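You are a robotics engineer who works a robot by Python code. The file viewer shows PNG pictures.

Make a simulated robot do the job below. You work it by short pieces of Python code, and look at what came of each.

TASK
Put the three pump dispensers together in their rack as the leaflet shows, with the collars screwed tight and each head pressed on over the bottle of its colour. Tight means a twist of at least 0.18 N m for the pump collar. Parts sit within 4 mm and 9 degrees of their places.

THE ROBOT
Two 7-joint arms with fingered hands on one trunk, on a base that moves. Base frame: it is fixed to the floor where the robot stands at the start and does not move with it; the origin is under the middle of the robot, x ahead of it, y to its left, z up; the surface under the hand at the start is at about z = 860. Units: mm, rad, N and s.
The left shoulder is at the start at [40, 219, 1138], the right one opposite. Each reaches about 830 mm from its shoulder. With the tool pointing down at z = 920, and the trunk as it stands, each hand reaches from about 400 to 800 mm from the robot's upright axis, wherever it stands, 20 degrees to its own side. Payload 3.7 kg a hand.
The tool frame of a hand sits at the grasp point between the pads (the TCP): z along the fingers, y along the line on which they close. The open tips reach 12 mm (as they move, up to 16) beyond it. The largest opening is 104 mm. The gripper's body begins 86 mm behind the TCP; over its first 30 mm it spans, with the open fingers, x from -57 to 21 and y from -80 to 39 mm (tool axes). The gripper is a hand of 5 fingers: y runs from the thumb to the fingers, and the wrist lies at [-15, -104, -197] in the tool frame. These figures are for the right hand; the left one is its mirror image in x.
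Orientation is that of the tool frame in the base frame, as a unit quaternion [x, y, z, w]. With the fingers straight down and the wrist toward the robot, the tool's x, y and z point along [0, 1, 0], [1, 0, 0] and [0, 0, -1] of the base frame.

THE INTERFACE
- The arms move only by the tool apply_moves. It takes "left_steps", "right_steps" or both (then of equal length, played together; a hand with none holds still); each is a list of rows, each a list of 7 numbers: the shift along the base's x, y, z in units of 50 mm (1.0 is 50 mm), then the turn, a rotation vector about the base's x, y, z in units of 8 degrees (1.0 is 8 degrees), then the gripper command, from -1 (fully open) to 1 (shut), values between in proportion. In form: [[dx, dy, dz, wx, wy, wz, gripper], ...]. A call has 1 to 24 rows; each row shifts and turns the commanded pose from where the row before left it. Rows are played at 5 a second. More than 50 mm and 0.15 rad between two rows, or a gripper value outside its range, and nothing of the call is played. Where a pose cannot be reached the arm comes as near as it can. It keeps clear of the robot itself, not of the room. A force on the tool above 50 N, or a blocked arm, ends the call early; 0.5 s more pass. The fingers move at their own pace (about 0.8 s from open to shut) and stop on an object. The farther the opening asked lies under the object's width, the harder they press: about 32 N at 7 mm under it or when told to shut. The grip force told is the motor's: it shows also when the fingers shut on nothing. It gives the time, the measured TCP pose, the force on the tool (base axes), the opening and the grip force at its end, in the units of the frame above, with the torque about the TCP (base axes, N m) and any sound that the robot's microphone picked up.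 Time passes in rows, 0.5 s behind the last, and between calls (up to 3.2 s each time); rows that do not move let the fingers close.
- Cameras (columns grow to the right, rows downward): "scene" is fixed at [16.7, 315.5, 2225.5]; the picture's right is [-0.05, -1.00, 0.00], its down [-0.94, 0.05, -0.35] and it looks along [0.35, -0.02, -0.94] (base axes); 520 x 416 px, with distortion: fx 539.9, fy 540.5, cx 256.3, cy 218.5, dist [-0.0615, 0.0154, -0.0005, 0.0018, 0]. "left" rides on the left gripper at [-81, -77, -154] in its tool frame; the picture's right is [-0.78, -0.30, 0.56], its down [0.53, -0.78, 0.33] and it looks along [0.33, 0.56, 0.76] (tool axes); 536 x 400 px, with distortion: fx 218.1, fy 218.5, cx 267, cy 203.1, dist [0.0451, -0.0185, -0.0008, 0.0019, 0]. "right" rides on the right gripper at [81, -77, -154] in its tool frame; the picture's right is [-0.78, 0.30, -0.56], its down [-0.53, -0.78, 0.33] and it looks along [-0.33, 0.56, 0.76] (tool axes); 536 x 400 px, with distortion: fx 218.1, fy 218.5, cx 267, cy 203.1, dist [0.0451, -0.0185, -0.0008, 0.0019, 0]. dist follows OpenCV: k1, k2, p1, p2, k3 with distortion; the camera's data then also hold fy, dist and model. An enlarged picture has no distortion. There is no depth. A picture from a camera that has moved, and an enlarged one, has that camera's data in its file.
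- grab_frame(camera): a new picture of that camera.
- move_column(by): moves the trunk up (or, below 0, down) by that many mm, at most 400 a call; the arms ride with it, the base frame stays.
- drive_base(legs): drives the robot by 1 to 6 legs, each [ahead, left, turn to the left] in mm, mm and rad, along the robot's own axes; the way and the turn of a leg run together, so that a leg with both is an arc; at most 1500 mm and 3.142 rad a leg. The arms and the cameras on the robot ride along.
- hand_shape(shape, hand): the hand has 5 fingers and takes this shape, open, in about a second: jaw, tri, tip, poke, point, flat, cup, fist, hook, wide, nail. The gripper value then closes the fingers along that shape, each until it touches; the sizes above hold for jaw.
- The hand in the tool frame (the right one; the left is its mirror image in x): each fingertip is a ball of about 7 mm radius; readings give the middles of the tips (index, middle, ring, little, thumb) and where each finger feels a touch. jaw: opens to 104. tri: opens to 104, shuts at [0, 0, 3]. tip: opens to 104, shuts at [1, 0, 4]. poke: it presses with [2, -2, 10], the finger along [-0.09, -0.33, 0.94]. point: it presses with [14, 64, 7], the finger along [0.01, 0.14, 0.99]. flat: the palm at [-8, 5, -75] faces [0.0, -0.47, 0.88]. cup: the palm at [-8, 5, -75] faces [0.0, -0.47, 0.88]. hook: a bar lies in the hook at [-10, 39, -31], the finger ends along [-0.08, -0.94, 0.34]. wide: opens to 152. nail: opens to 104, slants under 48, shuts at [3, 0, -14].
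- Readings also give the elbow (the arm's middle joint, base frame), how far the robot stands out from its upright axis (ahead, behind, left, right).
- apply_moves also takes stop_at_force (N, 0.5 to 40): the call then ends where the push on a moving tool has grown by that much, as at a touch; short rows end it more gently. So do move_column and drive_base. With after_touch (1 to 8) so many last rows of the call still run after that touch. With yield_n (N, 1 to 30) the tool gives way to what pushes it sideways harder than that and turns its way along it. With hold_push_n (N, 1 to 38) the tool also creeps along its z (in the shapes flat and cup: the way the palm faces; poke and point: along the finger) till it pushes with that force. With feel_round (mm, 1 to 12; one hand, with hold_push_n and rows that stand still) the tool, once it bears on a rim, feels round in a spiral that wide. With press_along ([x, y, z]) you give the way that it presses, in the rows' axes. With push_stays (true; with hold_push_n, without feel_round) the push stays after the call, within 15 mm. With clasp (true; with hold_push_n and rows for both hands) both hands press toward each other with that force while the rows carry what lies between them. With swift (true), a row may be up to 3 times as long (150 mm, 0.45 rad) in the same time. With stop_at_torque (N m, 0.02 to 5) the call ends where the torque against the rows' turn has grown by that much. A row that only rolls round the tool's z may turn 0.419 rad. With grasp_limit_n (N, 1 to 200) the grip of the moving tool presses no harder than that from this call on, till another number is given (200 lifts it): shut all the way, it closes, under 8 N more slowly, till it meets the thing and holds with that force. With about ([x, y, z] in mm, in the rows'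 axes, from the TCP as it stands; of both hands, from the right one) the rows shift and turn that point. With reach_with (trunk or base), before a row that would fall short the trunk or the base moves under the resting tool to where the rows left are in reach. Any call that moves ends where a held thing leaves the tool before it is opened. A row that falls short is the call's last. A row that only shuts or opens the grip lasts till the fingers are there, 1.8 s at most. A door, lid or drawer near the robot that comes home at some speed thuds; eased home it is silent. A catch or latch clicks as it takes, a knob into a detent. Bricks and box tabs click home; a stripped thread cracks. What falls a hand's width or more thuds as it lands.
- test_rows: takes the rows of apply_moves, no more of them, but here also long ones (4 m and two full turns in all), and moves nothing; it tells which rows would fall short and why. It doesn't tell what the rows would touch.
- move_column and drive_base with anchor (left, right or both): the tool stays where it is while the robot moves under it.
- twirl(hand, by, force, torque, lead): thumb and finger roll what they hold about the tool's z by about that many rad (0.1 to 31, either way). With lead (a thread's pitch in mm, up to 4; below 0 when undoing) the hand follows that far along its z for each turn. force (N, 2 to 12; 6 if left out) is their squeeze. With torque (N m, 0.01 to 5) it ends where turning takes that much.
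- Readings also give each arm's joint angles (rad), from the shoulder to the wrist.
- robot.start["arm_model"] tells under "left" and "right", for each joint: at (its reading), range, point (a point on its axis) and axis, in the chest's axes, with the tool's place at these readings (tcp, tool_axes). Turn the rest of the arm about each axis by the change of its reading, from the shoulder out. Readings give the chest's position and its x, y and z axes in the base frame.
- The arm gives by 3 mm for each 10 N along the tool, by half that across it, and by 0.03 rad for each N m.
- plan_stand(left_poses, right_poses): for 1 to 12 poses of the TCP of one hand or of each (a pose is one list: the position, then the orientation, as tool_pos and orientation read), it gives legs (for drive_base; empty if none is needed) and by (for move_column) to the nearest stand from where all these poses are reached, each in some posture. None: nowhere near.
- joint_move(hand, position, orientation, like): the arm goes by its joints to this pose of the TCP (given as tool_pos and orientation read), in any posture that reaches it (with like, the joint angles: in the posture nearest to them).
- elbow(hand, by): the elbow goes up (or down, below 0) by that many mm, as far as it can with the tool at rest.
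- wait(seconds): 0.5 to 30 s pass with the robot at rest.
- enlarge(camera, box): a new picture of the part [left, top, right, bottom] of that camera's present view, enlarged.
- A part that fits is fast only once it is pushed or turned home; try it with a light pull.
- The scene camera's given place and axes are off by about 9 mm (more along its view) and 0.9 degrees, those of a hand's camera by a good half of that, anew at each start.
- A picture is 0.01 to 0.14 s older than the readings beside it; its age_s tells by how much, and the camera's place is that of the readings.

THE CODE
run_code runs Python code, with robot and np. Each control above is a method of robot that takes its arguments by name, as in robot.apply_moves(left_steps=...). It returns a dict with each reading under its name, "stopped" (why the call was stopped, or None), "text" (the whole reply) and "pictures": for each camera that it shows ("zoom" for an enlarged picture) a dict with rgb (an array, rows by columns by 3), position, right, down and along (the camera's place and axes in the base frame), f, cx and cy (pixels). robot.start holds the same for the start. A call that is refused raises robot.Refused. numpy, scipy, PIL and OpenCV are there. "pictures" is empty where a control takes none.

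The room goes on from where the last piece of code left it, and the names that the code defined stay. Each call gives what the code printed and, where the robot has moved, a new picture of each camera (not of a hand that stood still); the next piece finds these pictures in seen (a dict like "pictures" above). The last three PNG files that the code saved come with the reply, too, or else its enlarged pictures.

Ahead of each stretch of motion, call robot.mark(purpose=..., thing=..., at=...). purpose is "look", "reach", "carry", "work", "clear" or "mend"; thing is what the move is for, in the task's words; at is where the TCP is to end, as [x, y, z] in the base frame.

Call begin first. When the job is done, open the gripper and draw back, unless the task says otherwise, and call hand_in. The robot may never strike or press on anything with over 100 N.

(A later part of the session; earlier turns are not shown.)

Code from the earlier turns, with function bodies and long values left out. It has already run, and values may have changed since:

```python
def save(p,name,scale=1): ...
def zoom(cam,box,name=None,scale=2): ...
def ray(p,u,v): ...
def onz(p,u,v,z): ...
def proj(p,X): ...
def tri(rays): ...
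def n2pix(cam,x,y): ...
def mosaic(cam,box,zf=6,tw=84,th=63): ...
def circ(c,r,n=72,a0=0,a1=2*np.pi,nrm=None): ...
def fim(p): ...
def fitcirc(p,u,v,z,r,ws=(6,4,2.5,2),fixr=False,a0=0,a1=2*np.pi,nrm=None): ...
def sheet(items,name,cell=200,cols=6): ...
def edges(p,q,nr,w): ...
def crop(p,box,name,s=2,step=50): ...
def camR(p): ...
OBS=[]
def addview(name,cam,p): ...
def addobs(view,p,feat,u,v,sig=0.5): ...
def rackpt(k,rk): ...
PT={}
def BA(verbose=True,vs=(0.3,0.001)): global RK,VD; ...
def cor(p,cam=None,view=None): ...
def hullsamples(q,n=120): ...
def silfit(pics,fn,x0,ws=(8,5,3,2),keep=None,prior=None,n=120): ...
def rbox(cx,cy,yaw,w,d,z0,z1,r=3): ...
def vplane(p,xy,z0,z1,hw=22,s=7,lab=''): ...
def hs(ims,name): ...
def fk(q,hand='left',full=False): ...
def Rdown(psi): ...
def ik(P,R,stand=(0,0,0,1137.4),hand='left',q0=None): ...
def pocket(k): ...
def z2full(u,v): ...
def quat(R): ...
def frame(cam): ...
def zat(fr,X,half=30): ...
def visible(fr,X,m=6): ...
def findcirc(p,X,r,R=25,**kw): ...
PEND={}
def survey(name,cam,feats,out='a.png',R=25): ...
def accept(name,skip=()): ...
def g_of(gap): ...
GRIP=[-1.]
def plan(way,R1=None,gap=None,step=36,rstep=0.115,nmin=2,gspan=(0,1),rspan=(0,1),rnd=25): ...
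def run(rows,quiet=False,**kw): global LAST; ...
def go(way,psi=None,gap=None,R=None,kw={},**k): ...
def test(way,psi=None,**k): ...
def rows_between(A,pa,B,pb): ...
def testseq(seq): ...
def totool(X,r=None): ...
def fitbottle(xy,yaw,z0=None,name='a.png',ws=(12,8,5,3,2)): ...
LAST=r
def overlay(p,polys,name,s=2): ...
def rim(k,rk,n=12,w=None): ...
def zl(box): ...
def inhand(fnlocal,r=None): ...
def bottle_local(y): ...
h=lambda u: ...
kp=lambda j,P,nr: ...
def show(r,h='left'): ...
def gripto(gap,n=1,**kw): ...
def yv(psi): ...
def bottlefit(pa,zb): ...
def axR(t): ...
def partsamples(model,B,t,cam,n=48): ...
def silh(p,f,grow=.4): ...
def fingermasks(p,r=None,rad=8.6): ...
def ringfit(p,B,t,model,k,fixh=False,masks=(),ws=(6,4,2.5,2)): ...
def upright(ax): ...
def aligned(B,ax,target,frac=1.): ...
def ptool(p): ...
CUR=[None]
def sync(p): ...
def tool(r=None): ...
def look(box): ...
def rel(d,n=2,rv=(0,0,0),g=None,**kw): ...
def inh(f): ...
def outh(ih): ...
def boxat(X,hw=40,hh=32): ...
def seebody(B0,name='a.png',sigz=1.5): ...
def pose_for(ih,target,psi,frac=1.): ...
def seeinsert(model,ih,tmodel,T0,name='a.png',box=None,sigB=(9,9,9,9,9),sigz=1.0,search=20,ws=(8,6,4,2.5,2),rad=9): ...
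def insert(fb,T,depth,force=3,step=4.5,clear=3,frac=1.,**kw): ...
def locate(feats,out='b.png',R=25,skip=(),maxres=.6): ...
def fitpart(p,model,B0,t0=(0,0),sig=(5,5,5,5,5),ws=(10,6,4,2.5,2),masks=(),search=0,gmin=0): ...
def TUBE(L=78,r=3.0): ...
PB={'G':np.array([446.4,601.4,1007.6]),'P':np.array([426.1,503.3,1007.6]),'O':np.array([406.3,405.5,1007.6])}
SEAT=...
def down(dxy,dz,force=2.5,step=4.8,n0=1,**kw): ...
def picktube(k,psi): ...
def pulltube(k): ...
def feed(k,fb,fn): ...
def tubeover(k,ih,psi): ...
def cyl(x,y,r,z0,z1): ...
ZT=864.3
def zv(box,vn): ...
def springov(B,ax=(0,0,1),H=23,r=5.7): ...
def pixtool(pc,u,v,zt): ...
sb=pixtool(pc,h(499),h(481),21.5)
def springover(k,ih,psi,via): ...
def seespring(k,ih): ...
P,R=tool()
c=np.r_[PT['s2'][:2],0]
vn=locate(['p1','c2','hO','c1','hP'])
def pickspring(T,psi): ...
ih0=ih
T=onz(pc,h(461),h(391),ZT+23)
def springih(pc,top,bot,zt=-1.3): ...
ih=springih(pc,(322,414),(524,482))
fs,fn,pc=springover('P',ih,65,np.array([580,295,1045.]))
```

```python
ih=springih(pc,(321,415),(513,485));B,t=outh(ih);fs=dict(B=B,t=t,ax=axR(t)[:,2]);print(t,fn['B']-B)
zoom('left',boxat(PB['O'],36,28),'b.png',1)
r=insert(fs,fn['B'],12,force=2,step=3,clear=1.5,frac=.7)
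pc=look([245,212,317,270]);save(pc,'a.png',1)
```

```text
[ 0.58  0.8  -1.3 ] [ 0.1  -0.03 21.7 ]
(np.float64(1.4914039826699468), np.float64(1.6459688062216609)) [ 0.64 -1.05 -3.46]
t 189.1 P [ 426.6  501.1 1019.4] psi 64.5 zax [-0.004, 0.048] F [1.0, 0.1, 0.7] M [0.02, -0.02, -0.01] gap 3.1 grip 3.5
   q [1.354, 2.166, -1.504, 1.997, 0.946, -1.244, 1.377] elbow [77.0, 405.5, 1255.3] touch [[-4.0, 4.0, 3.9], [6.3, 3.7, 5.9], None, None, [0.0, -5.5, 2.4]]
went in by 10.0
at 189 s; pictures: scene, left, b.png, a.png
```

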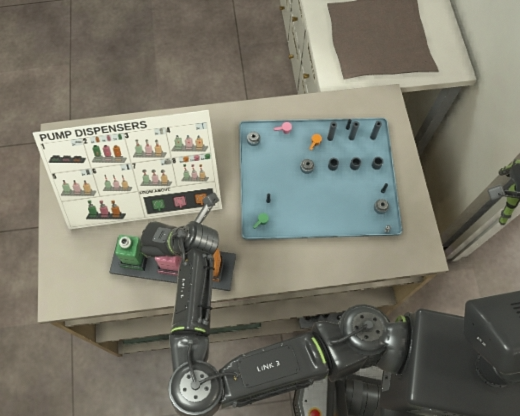

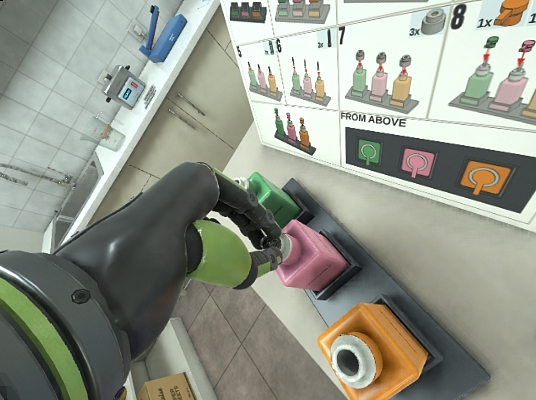

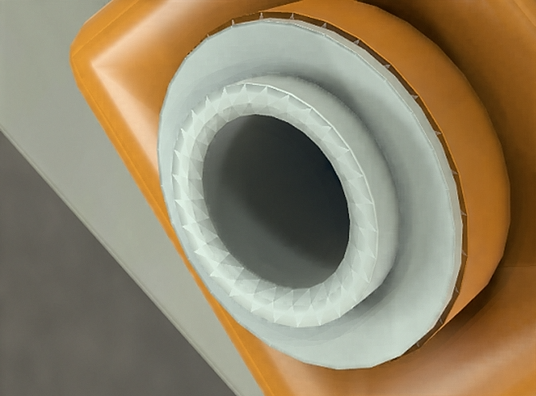

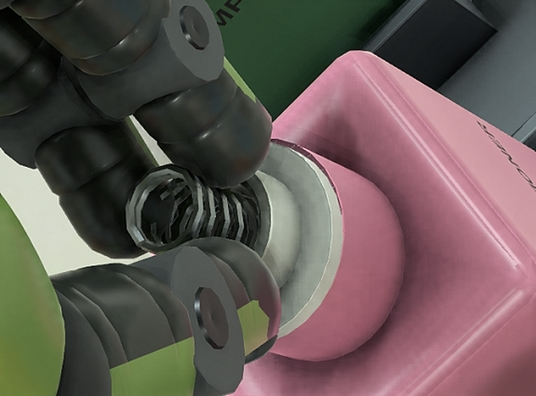

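```python
robot.mark(purpose='clear',thing='spring',at=[427,503,1045])
r=gripto(24,1,quiet=True)
pc=look([245,212,317,270]);save(pc,'c.png',1)
robot.mark(purpose='reach',thing='spring',at=[490,-71,886])
P,R=tool();c=np.r_[PT['s3'][:2],0]
rows=plan([P+[0,0,28],[520,330,1040],c+[10,90,960],c+[0,0,940],c+[0,0,908]],Rdown(-5),gap=24,rnd=[12,60,40,15],rspan=(.06,.8))
t=robot.test_rows(left_steps=rows[:24])['text'];print(len(rows),t)
if t.startswith('every'):
    r=run(rows)
    vn=locate(['c3','p2','p3','hO'])
    pc=zv(boxat(PT['s3']+[0,0,12],36,28),vn);overlay(pc,springov(PT['s3']),'a.png')
```

```text
21 every row is in reach
left fingertips at the last pose, as now bent (base frame): [[507.0, -81.0, 903.0], [508.0, -64.0, 903.0], [484.0, -46.0, 963.0], [484.0, -35.0, 969.0], [469.0, -69.0, 904.0]]
t 195.4 P [490.2 -72.1 907.5] psi -4.8 zax [0.003, -0.0] F [-0.4, 0.7, 0.1] M [0.0, 0.01, 0.0] gap 23.6 grip 0.1
   q [1.148, 0.754, -1.567, 2.271, 0.506, -1.63, 1.682] elbow [427.6, 241.8, 1117.5] touch None
c3 d [1.67 3.22] r 5.30 e 0.59
p2 d [1.34 0.08] r 4.49 e 0.41
p3 d [ 5.48 -9.87] r 4.96 e 0.17
hO d [ 0.77 -0.03] r 13.96 e 0.10
left27 skipped [] view shift [ 2.82 -0.71 -1.01] [-0.07 -0.23 -0.33] tool [489.89 -73.66 907.49]
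at 195 s; pictures: scene, left, c.png, b.png, a.png
```

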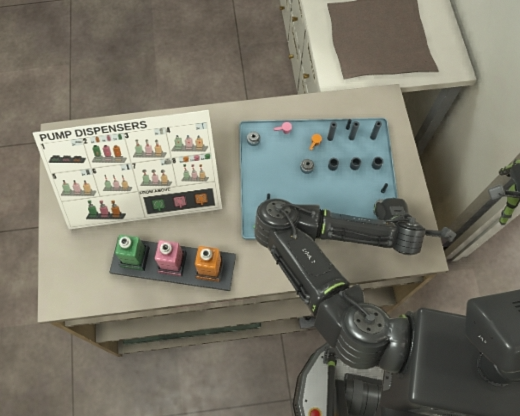

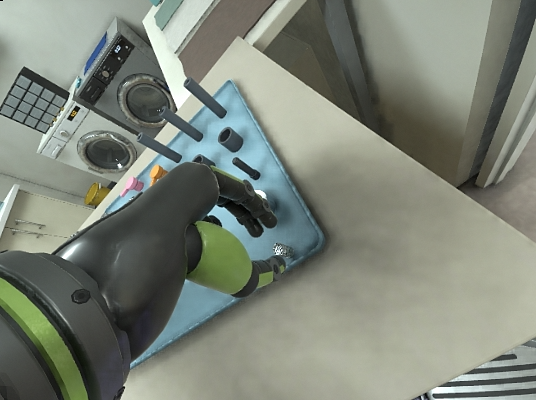

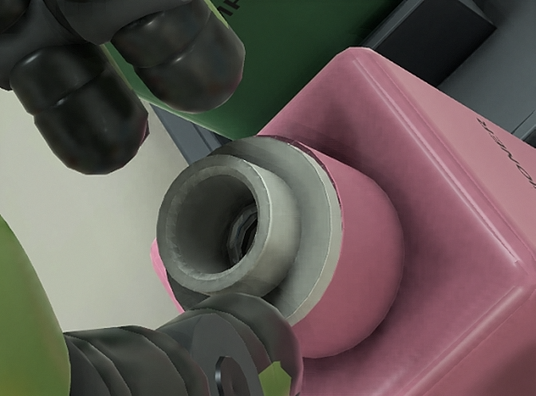

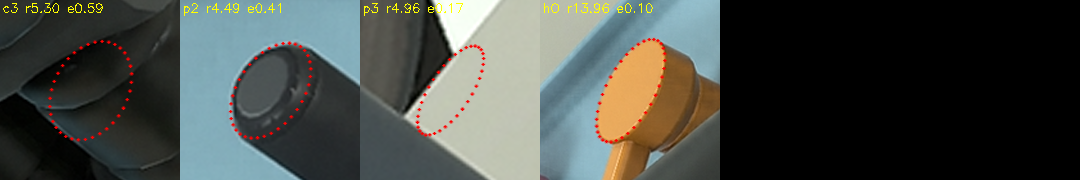

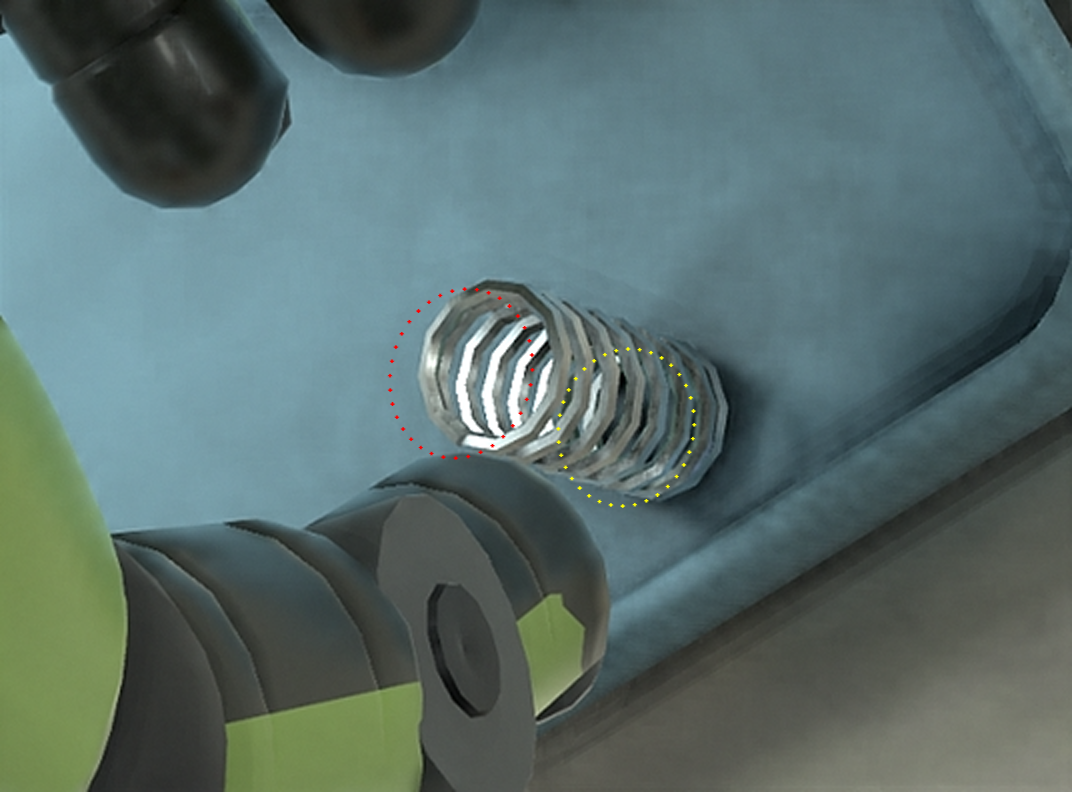

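```python
OBS[:]=[o for o in OBS if (o[0],o[1]) not in {('left27','c3'),('left27','p3'),('left26','p1')}]
BA(verbose=False,vs=(0.8,0.0015))
def relocate(name):
    fr=PEND[name][0];P,R_=ptool(fr);c0=cor(fr);c1=cor(fr,view=name);Q=camR(c1)@camR(c0).T
    P=c1['position']+Q@(P-c0['position']);CUR[0]=(LAST['time'],P,Q@R_);print(VD[name],P)
relocate(vn)
pc=zv(boxat(PT['s3']+[0,0,12],36,28),vn)
overlay(pc,springov(PT['s3']),'a.png')
```

```text
[ 0.36  0.49 -0.13 -0.   -0.    0.  ] [490.44 -71.31 907.57]
at 195 s; pictures: a.png
```

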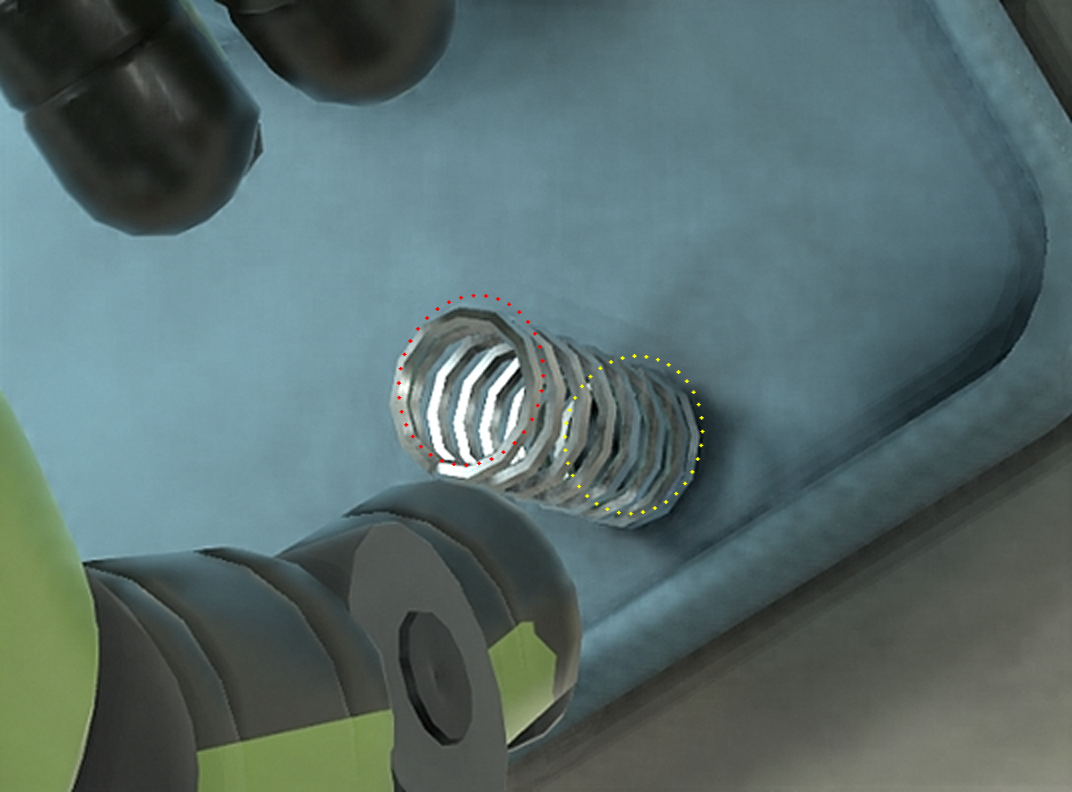

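```python
T=onz(pc,h(464),h(393),ZT+23);print(T)
r=go([T[0]-.3,T[1],886.5],-5,step=5,kw=dict(stop_at_force=3))
r=gripto(0,2,grasp_limit_n=4)
pc=look([245,212,317,270]);overlay(pc,springov(inhand(sb),tool()[1]@ih0[1]),'a.png')
```

```text
[489.39 -69.9  887.3 ]
t 197.1 P [487.6 -69.9 887.3] psi -5.1 zax [0.003, -0.0] F [0.3, -0.7, -0.9] M [-0.02, 0.02, 0.0] gap 23.6 grip 0.1
   q [1.117, 0.757, -1.618, 2.25, 0.443, -1.585, 1.7] elbow [422.3, 241.5, 1114.5] touch None
t 198.6 P [487.6 -69.8 887.4] psi -5.1 zax [0.0, 0.0] F [-0.7, -0.4, 0.2] M [-0.01, -0.03, -0.01] gap 3.8 grip 2.5
   q [1.117, 0.757, -1.618, 2.25, 0.443, -1.585, 1.7] elbow [422.3, 241.5, 1114.5] touch [[-4.8, 5.6, 3.9], [3.9, 6.7, 3.5], None, None, [-1.0, -3.6, 2.7]]
at 199 s; pictures: scene, left, a.png
```

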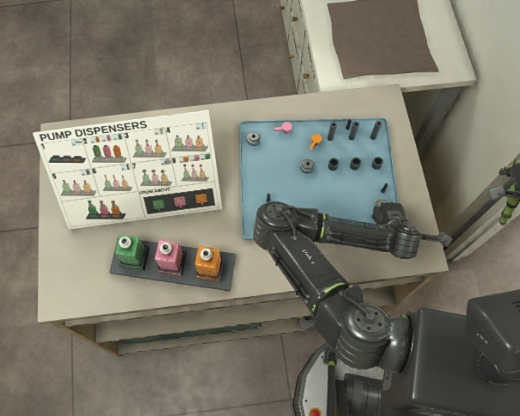

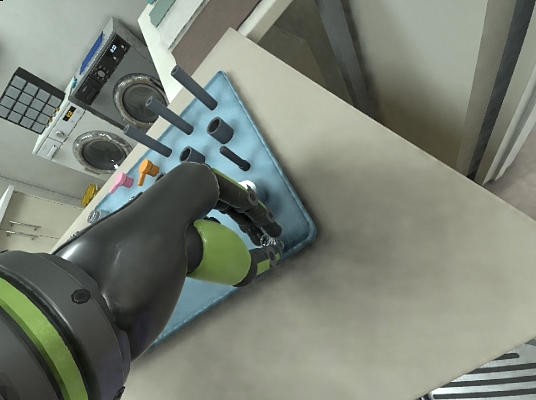

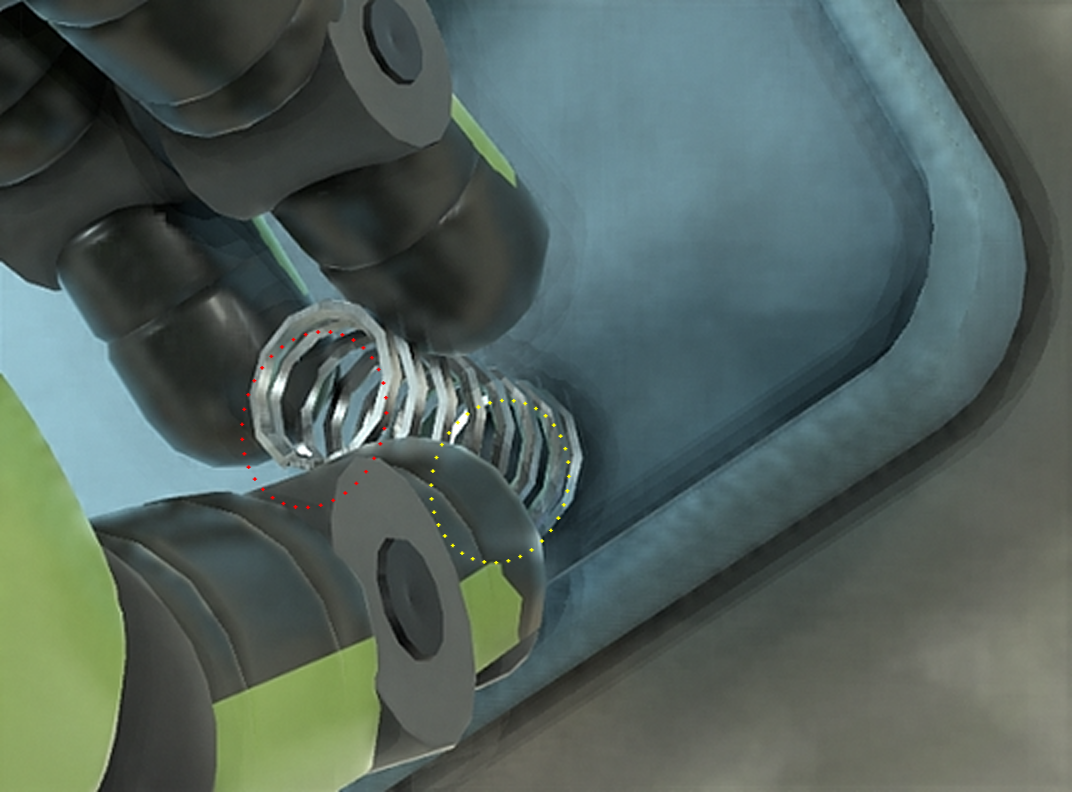

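```python
ih=springih(pc,(323,386),(513,457),-.2)
fs,fn,pc=springover('O',ih,58,np.array([520,240,1045.]))
```

```text
[ 0.34  2.92 -0.2 ] [-0.15  2.12 22.8 ]
t 202.9 P [ 404.9  401.4 1033.1] psi 58.2 zax [-0.002, 0.036] F [-0.4, 0.2, -1.0] M [0.04, 0.0, 0.06] gap 3.5 grip 4.0
   q [1.375, 2.225, -1.44, 2.346, 0.958, -1.4, 1.485] elbow [57.7, 401.4, 1260.4] touch [[-4.7, 5.5, 3.5], [3.9, 5.5, 3.6], None, None, [-1.1, -3.8, 2.7]]
target [ 406.6   404.95 1009.48] res 0.20 offset [-0.35  1.1  -2.05] tilt (np.float64(-0.11213724608980086), np.float64(0.09524057601710527))
at 203 s; pictures: scene, left, a.png
```

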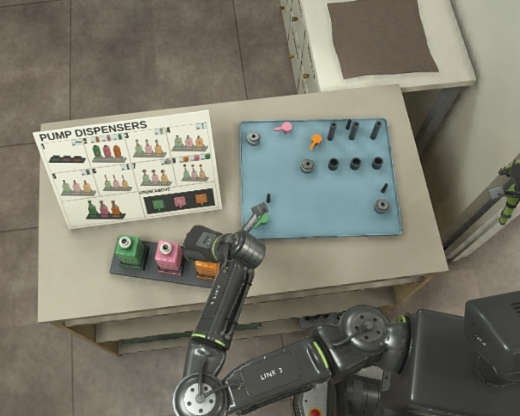

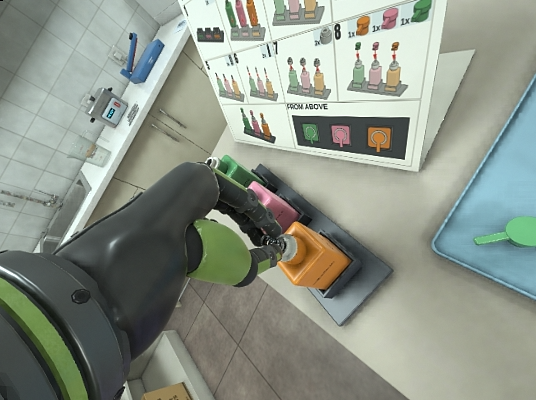

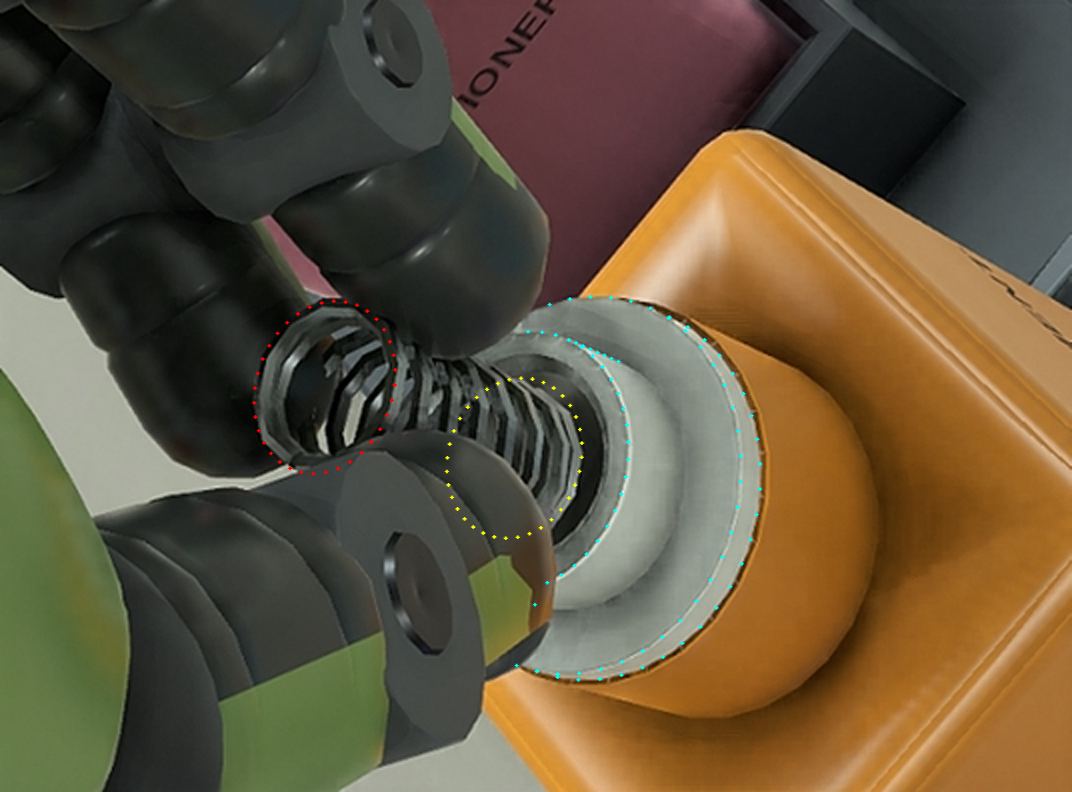

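```python
fs['B']=fs['B']+[-.25,0,0]
r=insert(fs,fn['B'],12.5,force=2,step=3,clear=1.5)
pc=look([245,212,317,270]);save(pc,'a.png',1)
```

```text
t 204.5 P [ 405.7  403.3 1019.3] psi 58.0 zax [-0.002, 0.038] F [-0.1, 0.1, -0.3] M [-0.01, -0.01, -0.03] gap 0.7 grip 3.8
   q [1.367, 2.224, -1.496, 2.344, 0.911, -1.361, 1.515] elbow [59.5, 402.5, 1256.8] touch [[-5.2, 5.7, 4.9], [4.2, 6.7, 3.8], None, None, [-0.6, -3.6, 3.8]]
went in by 12.9
at 205 s; pictures: scene, left, a.png
```

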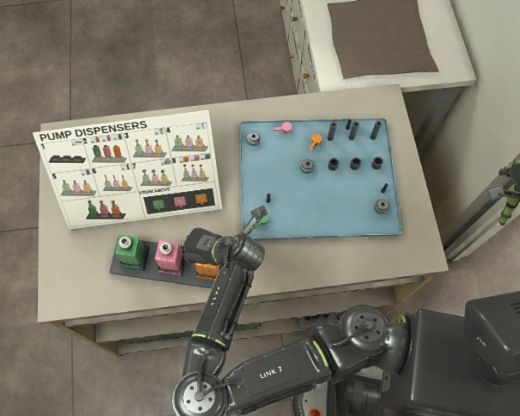

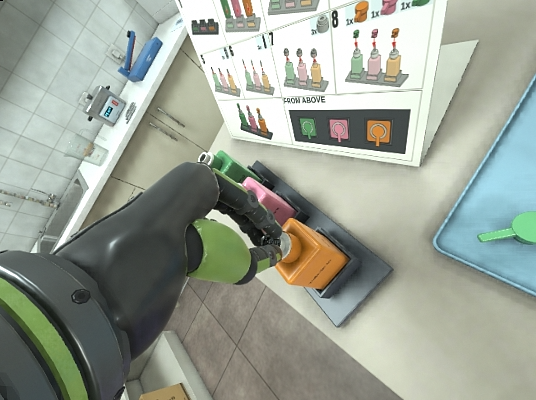

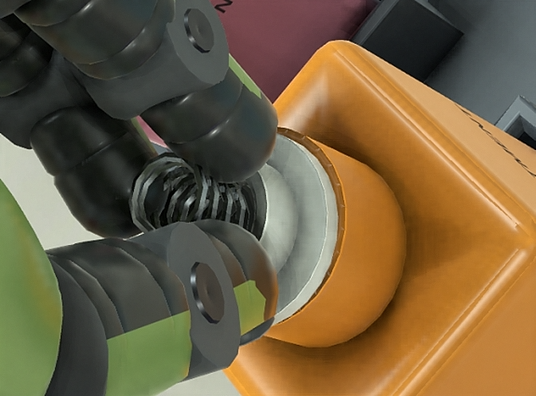

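```python
robot.mark(purpose='clear',thing='spring',at=[406,404,1045])
r=gripto(24,1,quiet=True)
pc=look([245,212,317,270]);save(pc,'c.png',1)
robot.mark(purpose='reach',thing='piston',at=[591,243,903])
P,R=tool();c=np.r_[PT['p1'][:2],0]
r=go([P+[0,0,24],c+[-50,45,1020],c+[0,0,975]],50,rnd=[12,50],rspan=(.06,.9))
r=robot.hand_shape(shape='tip',hand='left');LAST=r;GRIP[0]=-1;show(r);print(r['left_fingertips'])
r=go(c+[0,0,926],50,gap=24,step=16,gspan=(0,.7));print(r['left_fingertips'])
vn=locate(['c2','hG','hO','c1','hP'])
PIST=dict(cyl=[(6.15,0,8),(4.7,8,44.5)],rings=[(6.15,.3),(6.15,7.7),(4.7,43),(3.2,44.5)],sides=[(4.7,8,43),(6.15,0,8)])
pc=zv(boxat(np.r_[PT['p1'][:2],888],40,30),vn);fm=fingermasks(pc,rad=8.3)
f=fitpart(pc,PIST,np.r_[PT['p1'][:2],ZT],masks=fm,sig=(3,3,.2,.1,.1),search=15,ws=(6,4,2.5,2));print(f['B'],f['res'],PT['p1'])
print([ringfit(pc,f['B'],f['t'],PIST,j,masks=fm,ws=(4,2.5,2))[0] for j in range(4)])
overlay(pc,[f['q']],'a.png')
```

```text
t 208.5 P [592.8 242.2 974.8] psi 50.0 zax [0.0, 0.006] F [-0.6, -1.0, 0.2] M [0.01, -0.01, -0.04] gap 26.5 grip 0.0
   q [1.223, 1.386, -1.358, 2.007, 0.819, -1.609, 1.768] elbow [310.8, 382.8, 1201.0] touch None
t 209.4 P [593.  242.1 975. ] psi 50.0 zax [-0.001, 0.004] F [-0.5, 0.2, -0.2] M [0.0, 0.0, 0.01] gap 103.8 grip 0.2
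   q [1.225, 1.386, -1.358, 2.007, 0.819, -1.607, 1.766] elbow [310.8, 382.8, 1201.0] touch None
[[-0.6, 59.6, 2.0], [10.6, -4.2, -43.3], [25.2, -7.2, -56.4], [35.9, -8.6, -61.9], [1.0, -58.1, 1.9]]
t 211.1 P [591.1 242.7 924.6] psi 50.0 zax [-0.002, -0.006] F [0.6, 0.8, 0.1] M [0.0, 0.0, -0.01] gap 30.6 grip 0.0
   q [1.124, 1.361, -1.405, 1.969, 0.745, -1.503, 1.843] elbow [311.8, 379.5, 1188.4] touch None
[[-0.1, 18.6, 2.3], [8.7, -3.8, -47.8], [25.2, -7.2, -56.4], [35.9, -7.9, -63.3], [0.2, -23.5, 3.3]]
c2 d [-0.93 -0.84] r 5.63 e 0.12
hG d [-1.78  0.69] r 13.51 e 0.22
c1 d [-0.09  0.34] r 5.76 e 0.17
hP d [ 0.05 -0.39] r 14.07 e 0.24
left28 skipped [] view shift [ 0.77 -0.81  1.61] [-0.01  0.02 -0.06] tool [591.91 242.75 925.24]
[591.47 243.22 864.37] 0.31058132501846153 [591.67 242.57 907.78]
[array([6.22, 0.3 ]), array([6.25, 7.83]), array([ 4.78, 41.94]), array([ 3.36, 44.81])]
at 211 s; pictures: scene, left, c.png, b.png, a.png
```

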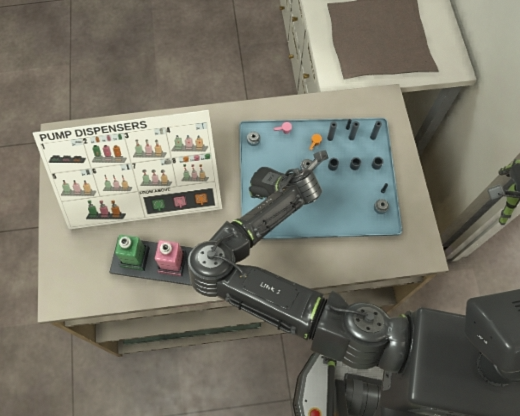

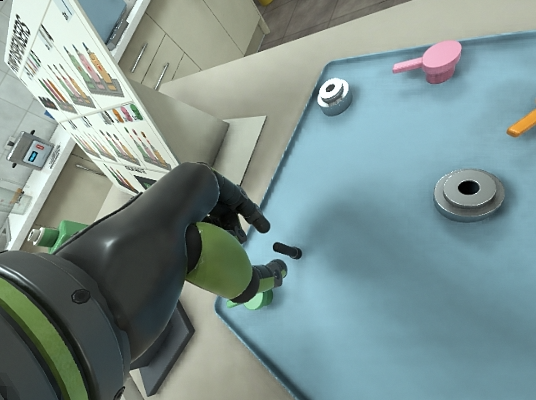

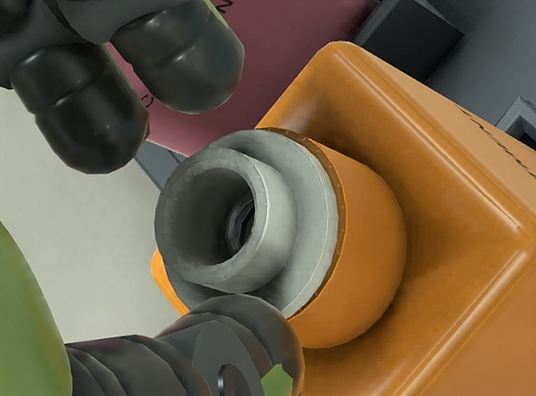

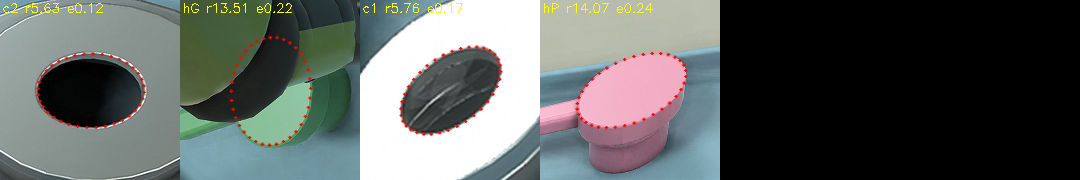

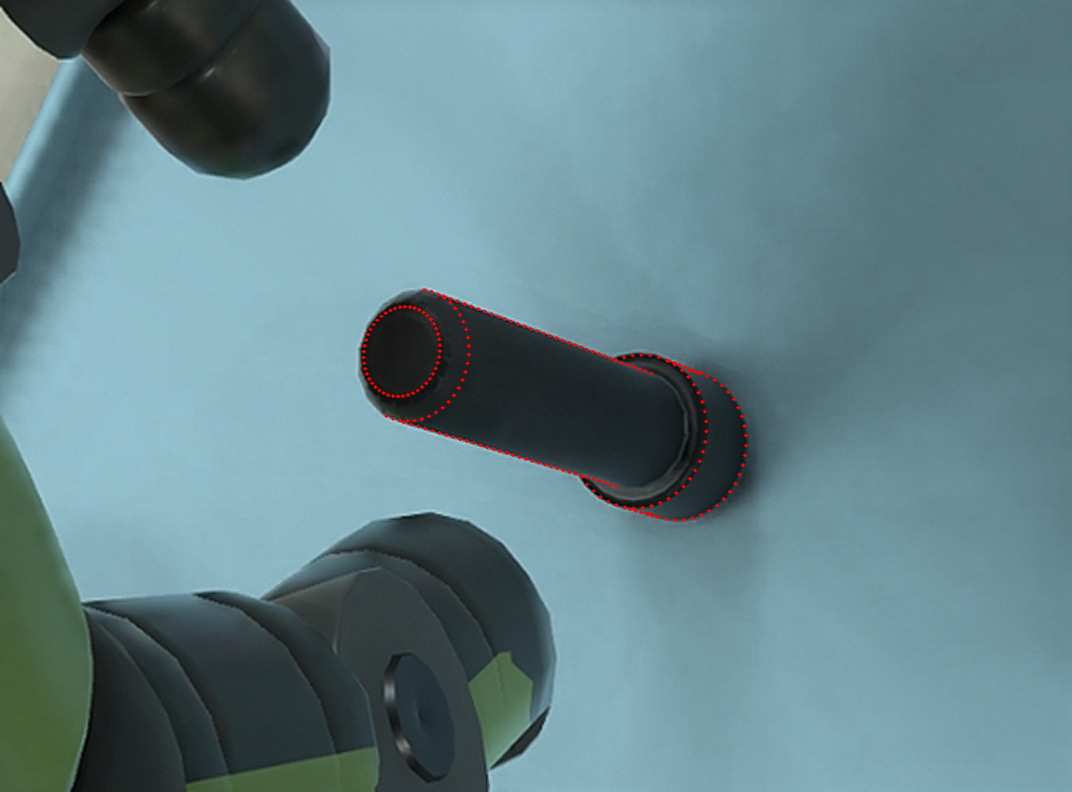

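```python
OBS[:]=[o for o in OBS if (o[0],o[1]) not in {('left28','hG')}]
PIST=dict(cyl=[(6.22,0,8),(4.76,8,42.5),(3.4,42.5,44.8)],rings=[(6.22,.3),(6.24,7.8),(4.76,42),(3.36,44.8)],sides=[(4.76,8,42),(6.22,0,8)])
def pickpiston(B,psi,off=(-.3,-1.2)):
    R=Rdown(psi);r=go(np.r_[B[:2],904.5]-R@np.r_[off,0],psi,step=10)
    r=gripto(0,2,grasp_limit_n=5);print(r['left_fingertips'])
    pc=look([238,208,318,272]);fm=fingermasks(pc,rad=8.3)
    f=fitpart(pc,PIST,np.r_[B[:2],ZT],masks=fm,sig=(3,3,1,4,4),search=25,ws=(14,10,6,4,2.5,2));print(f['B'],f['t'],f['res'],totool(f['B']),totool(f['B']+37*f['ax']))
    overlay(pc,[f['q']],'a.png');return f
f=pickpiston(f['B'],50)
```

```text
t 212.4 P [591.4 245.1 905.2] psi 50.0 zax [-0.002, -0.006] F [-0.9, -0.3, 0.7] M [-0.03, 0.01, -0.03] gap 22.9 grip 0.0
   q [1.084, 1.346, -1.421, 1.941, 0.712, -1.461, 1.869] elbow [312.8, 376.5, 1186.2] touch None
t 214.1 P [591.5 245.2 905.5] psi 50.0 zax [0.001, -0.004] F [0.6, -0.1, 0.1] M [-0.03, -0.04, 0.01] gap 4.0 grip 4.8
   q [1.086, 1.346, -1.421, 1.941, 0.712, -1.461, 1.869] elbow [312.8, 376.5, 1186.2] touch [[0.1, 3.4, 3.8], None, None, None, [-0.1, -6.8, 2.9]]
[[-1.1, 6.9, 5.3], [9.1, -3.8, -54.1], [24.9, -6.9, -61.9], [35.9, -8.2, -67.4], [0.6, -13.2, 3.4]]
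[591.07 243.03 864.45] [-1.14  1.04] 0.2894372520009532 [ 0.98 -2.62 40.85] [ 0.85 -1.78  3.86]
at 214 s; pictures: scene, left, a.png
```

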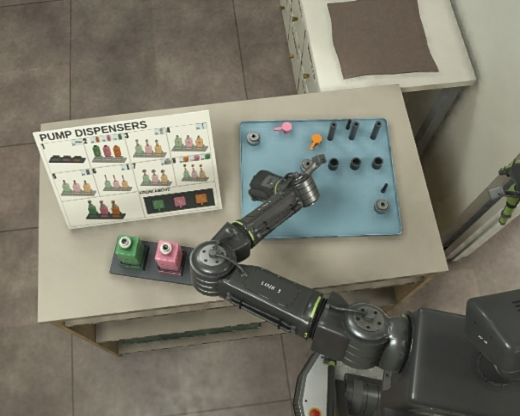

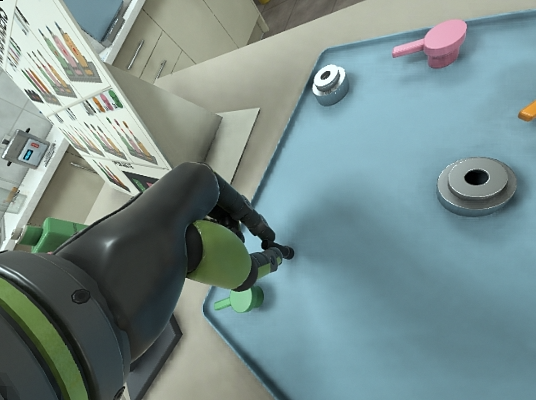

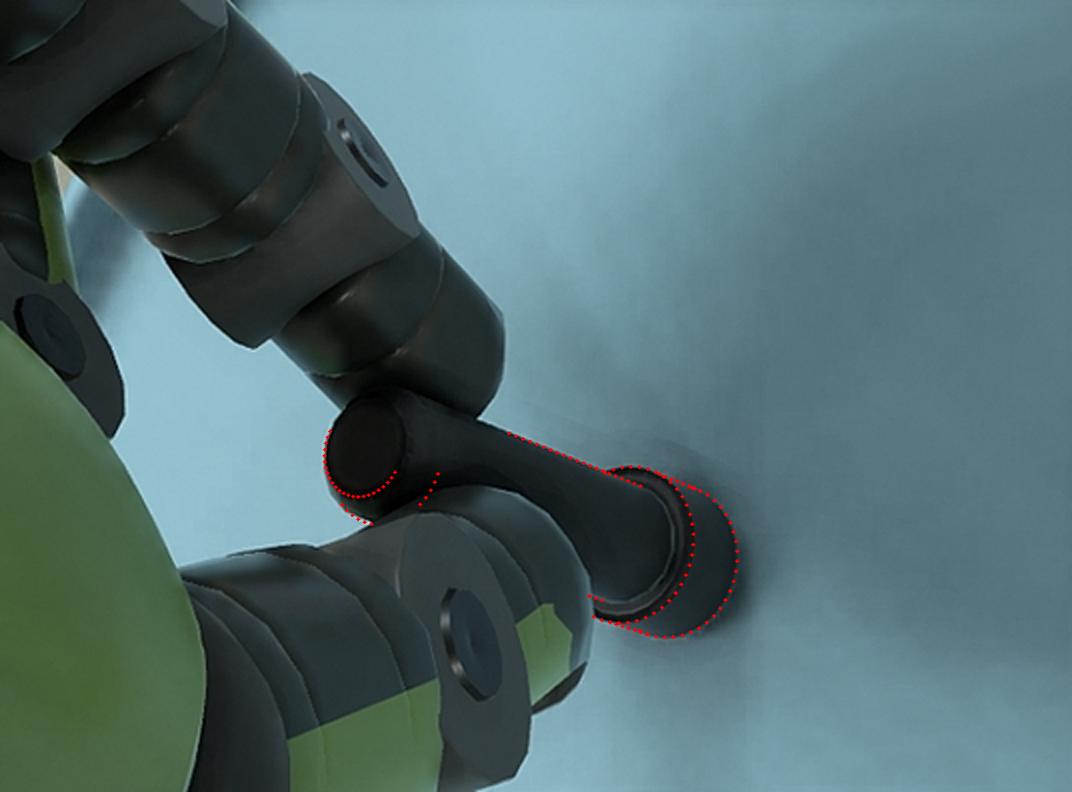

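```python
def pistonover(k,ih,psi,via,lift=70):
    robot.mark(purpose='carry',thing='piston',at=[*PB[k][:2].round().tolist(),1035])
    P,R=tool();P1,R1=pose_for(ih,PB[k]+[0,0,6],psi)
    b=P1+(np.r_[via[:2],P1[2]]-P1)/np.linalg.norm(np.r_[via[:2],P1[2]]-P1)*60;b[2]=P1[2]+16
    r=go([P+[0,0,lift],via,b,P1+[0,0,14],P1],R=R1,rnd=[25,50,25,8],rspan=(.15,.85))
    return seepiston(k,ih)
def seepiston(k,ih):
    pc=look([238,208,322,274]);fm=fingermasks(pc,rad=8.3);B,t=outh(ih)
    PT_=dict(cyl=[(r,a-37,b-37) for r,a,b in PIST['cyl']],rings=[(r,a-37) for r,a in PIST['rings']],sides=[(r,a-37,b-37) for r,a,b in PIST['sides']])
    fb=fitpart(pc,PT_,B+37*axR(t)[:,2],t,masks=fm,sig=(1,1,.3,9,9),ws=(20,14,10,6,4,2.5,2));fs=silh(pc,fb);fb['B']=fb['B']-37*fb['ax'];fb['model']=PIST
    fn=fitpart(pc,SEAT,PB[k],sig=(5,5,3,.05,.05),masks=fm+fs,search=40,ws=(6,4,2.5,2))
    print('part',fb['B'],'tilt',fb['t'],'res %.2f'%fb['res'],'in tool',totool(fb['B']));print('target',fn['B'],'res %.2f'%fn['res'],'offset',fn['B']-fb['B'])
    overlay(pc,[fb['q'],fn['q']],'a.png');return fb,fn,pc
ih=inh(f)
fb,fn,pc=pistonover('G',ih,65,np.array([550,330,1065.]))
```

```text
t 217.7 P [ 446.9  603.7 1054.6] psi 64.9 zax [0.013, 0.022] F [0.2, 0.6, 1.2] M [-0.02, 0.0, 0.01] gap 1.8 grip 5.0
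   q [1.461, 2.063, -1.436, 1.545, 1.082, -1.192, 0.97] elbow [104.9, 417.2, 1238.9] touch [[-1.1, 2.9, 4.2], None, None, None, [-1.7, -6.6, 3.2]]
part [ 443.28  599.71 1015.03] tilt [-2.54  2.05] res 0.26 in tool [ 0.58 -4.75 40.78]
target [ 446.23  600.11 1009.21] res 0.31 offset [ 2.95  0.4  -5.83]
at 218 s; pictures: scene, left, a.png
```

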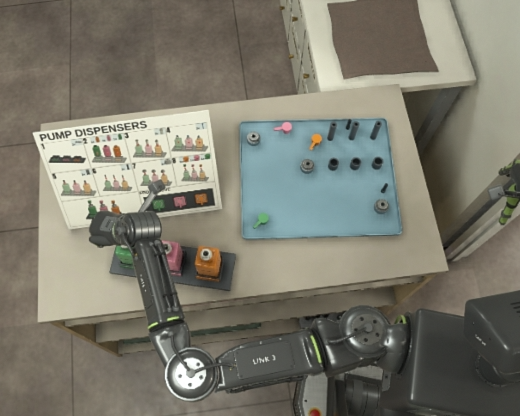

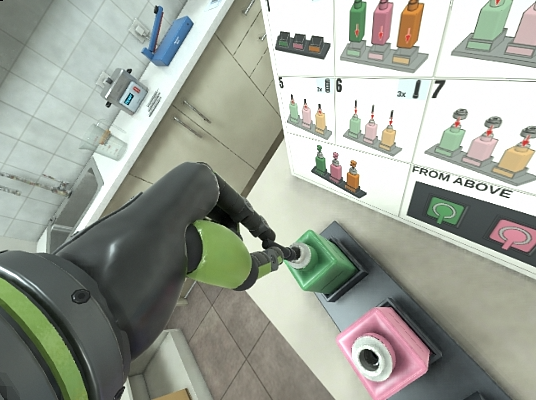

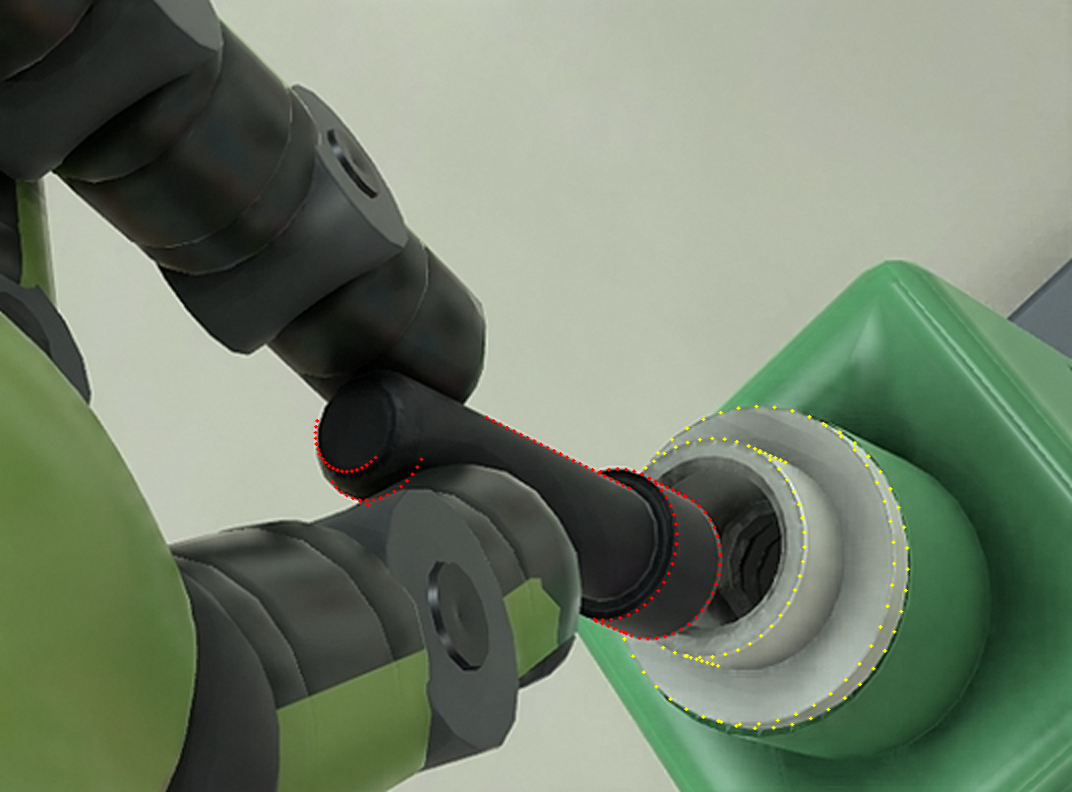

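```python
ih=inh(fb);P1,R1=aligned(fb['B'],fb['ax'],fn['B']+[0,0,2.5])
r=go(P1,R=R1,step=6,rstep=.04)
fb,fn,pc=seepiston('G',ih)
```

```text
t 218.4 P [ 447.9  602.6 1051. ] psi 64.8 zax [0.054, 0.068] F [-0.5, -0.5, -1.0] M [0.01, -0.02, -0.02] gap 1.8 grip 4.3
   q [1.466, 2.091, -1.473, 1.609, 1.014, -1.138, 1.052] elbow [96.2, 413.6, 1239.4] touch [[-1.5, 2.3, 3.6], None, None, None, [-0.6, -7.2, 3.2]]
part [ 447.96  597.95 1010.7 ] tilt [-1.34 -2.82] res 0.51 in tool [-1.44 -5.8  40.71]
target [ 446.01  600.13 1008.33] res 0.27 offset [-1.95  2.19 -2.37]
at 218 s; pictures: scene, left, a.png
```

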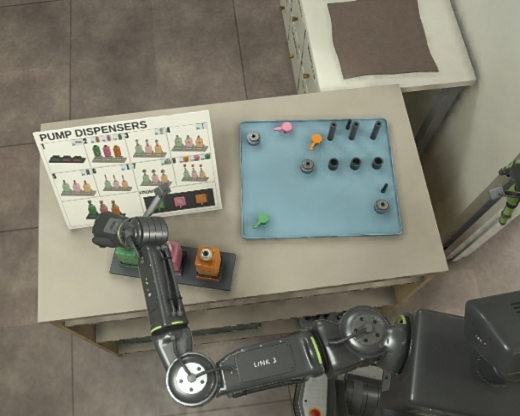

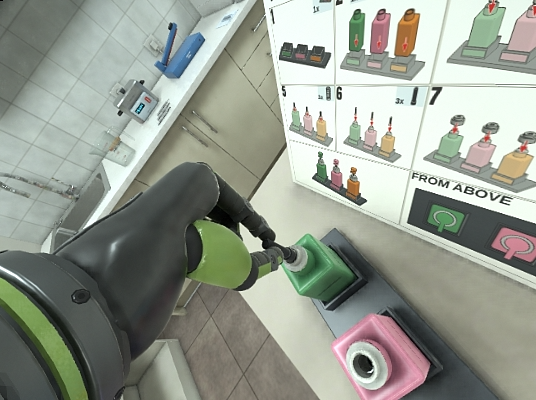

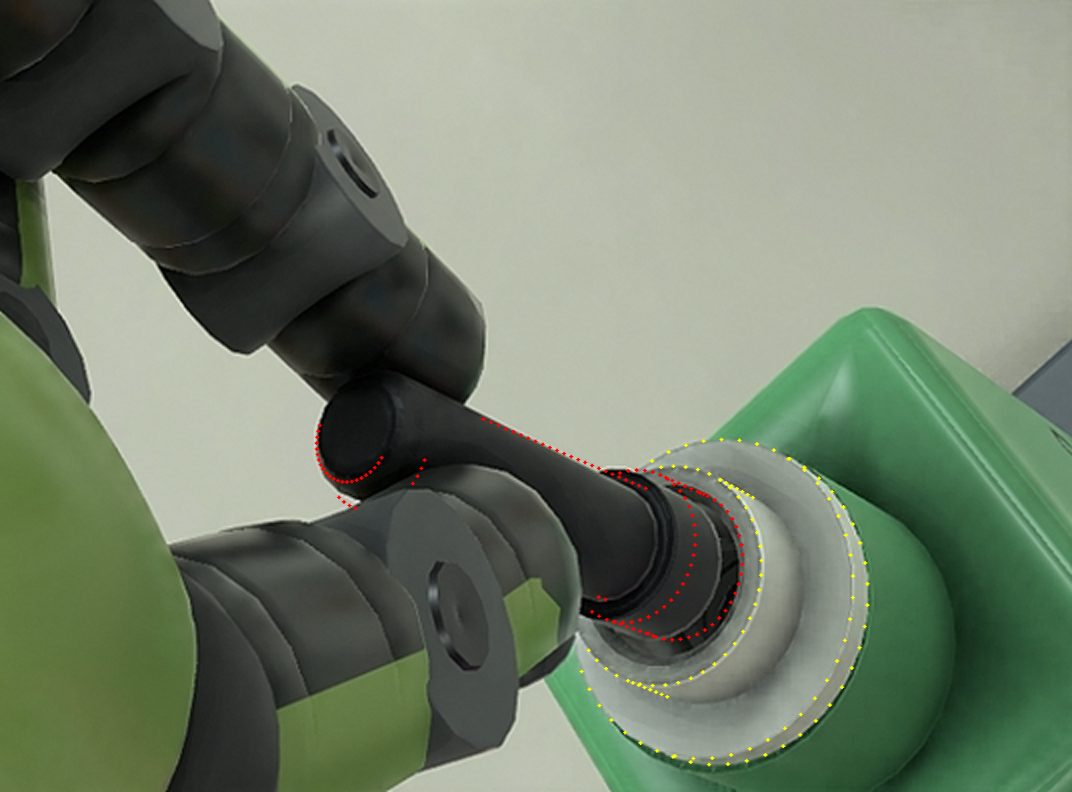

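```python
B,t=outh(ih);fb=dict(B=B,t=t,ax=axR(t)[:,2]);print(t,fn['B']-B)
r=insert(fb,fn['B'],17,force=1.8,step=2.5,clear=1.2,frac=0)
pc=look([238,208,322,274]);save(pc,'a.png',2)
```

```text
(np.float64(0.3308291785526548), np.float64(-0.3684584130407904)) [-0.57  0.37 -2.36]
t 220.8 P [ 448.   601.3 1037.2] psi 64.8 zax [0.054, 0.068] F [-0.2, 0.3, 0.1] M [-0.04, 0.03, 0.01] gap 1.7 grip 5.0
   q [1.464, 2.091, -1.522, 1.613, 1.0, -1.096, 1.082] elbow [96.2, 413.6, 1239.4] touch [[-0.5, 1.7, 4.6], None, None, None, [0.4, -7.3, 4.4]]
    ["stopped in row 9 (left hand): the force on the tool changed by as much as was asked; the commanded pose now lies on the row's line, as far along as the tool got"]
went in by 12.2
at 221 s; pictures: scene, left, a.png
```

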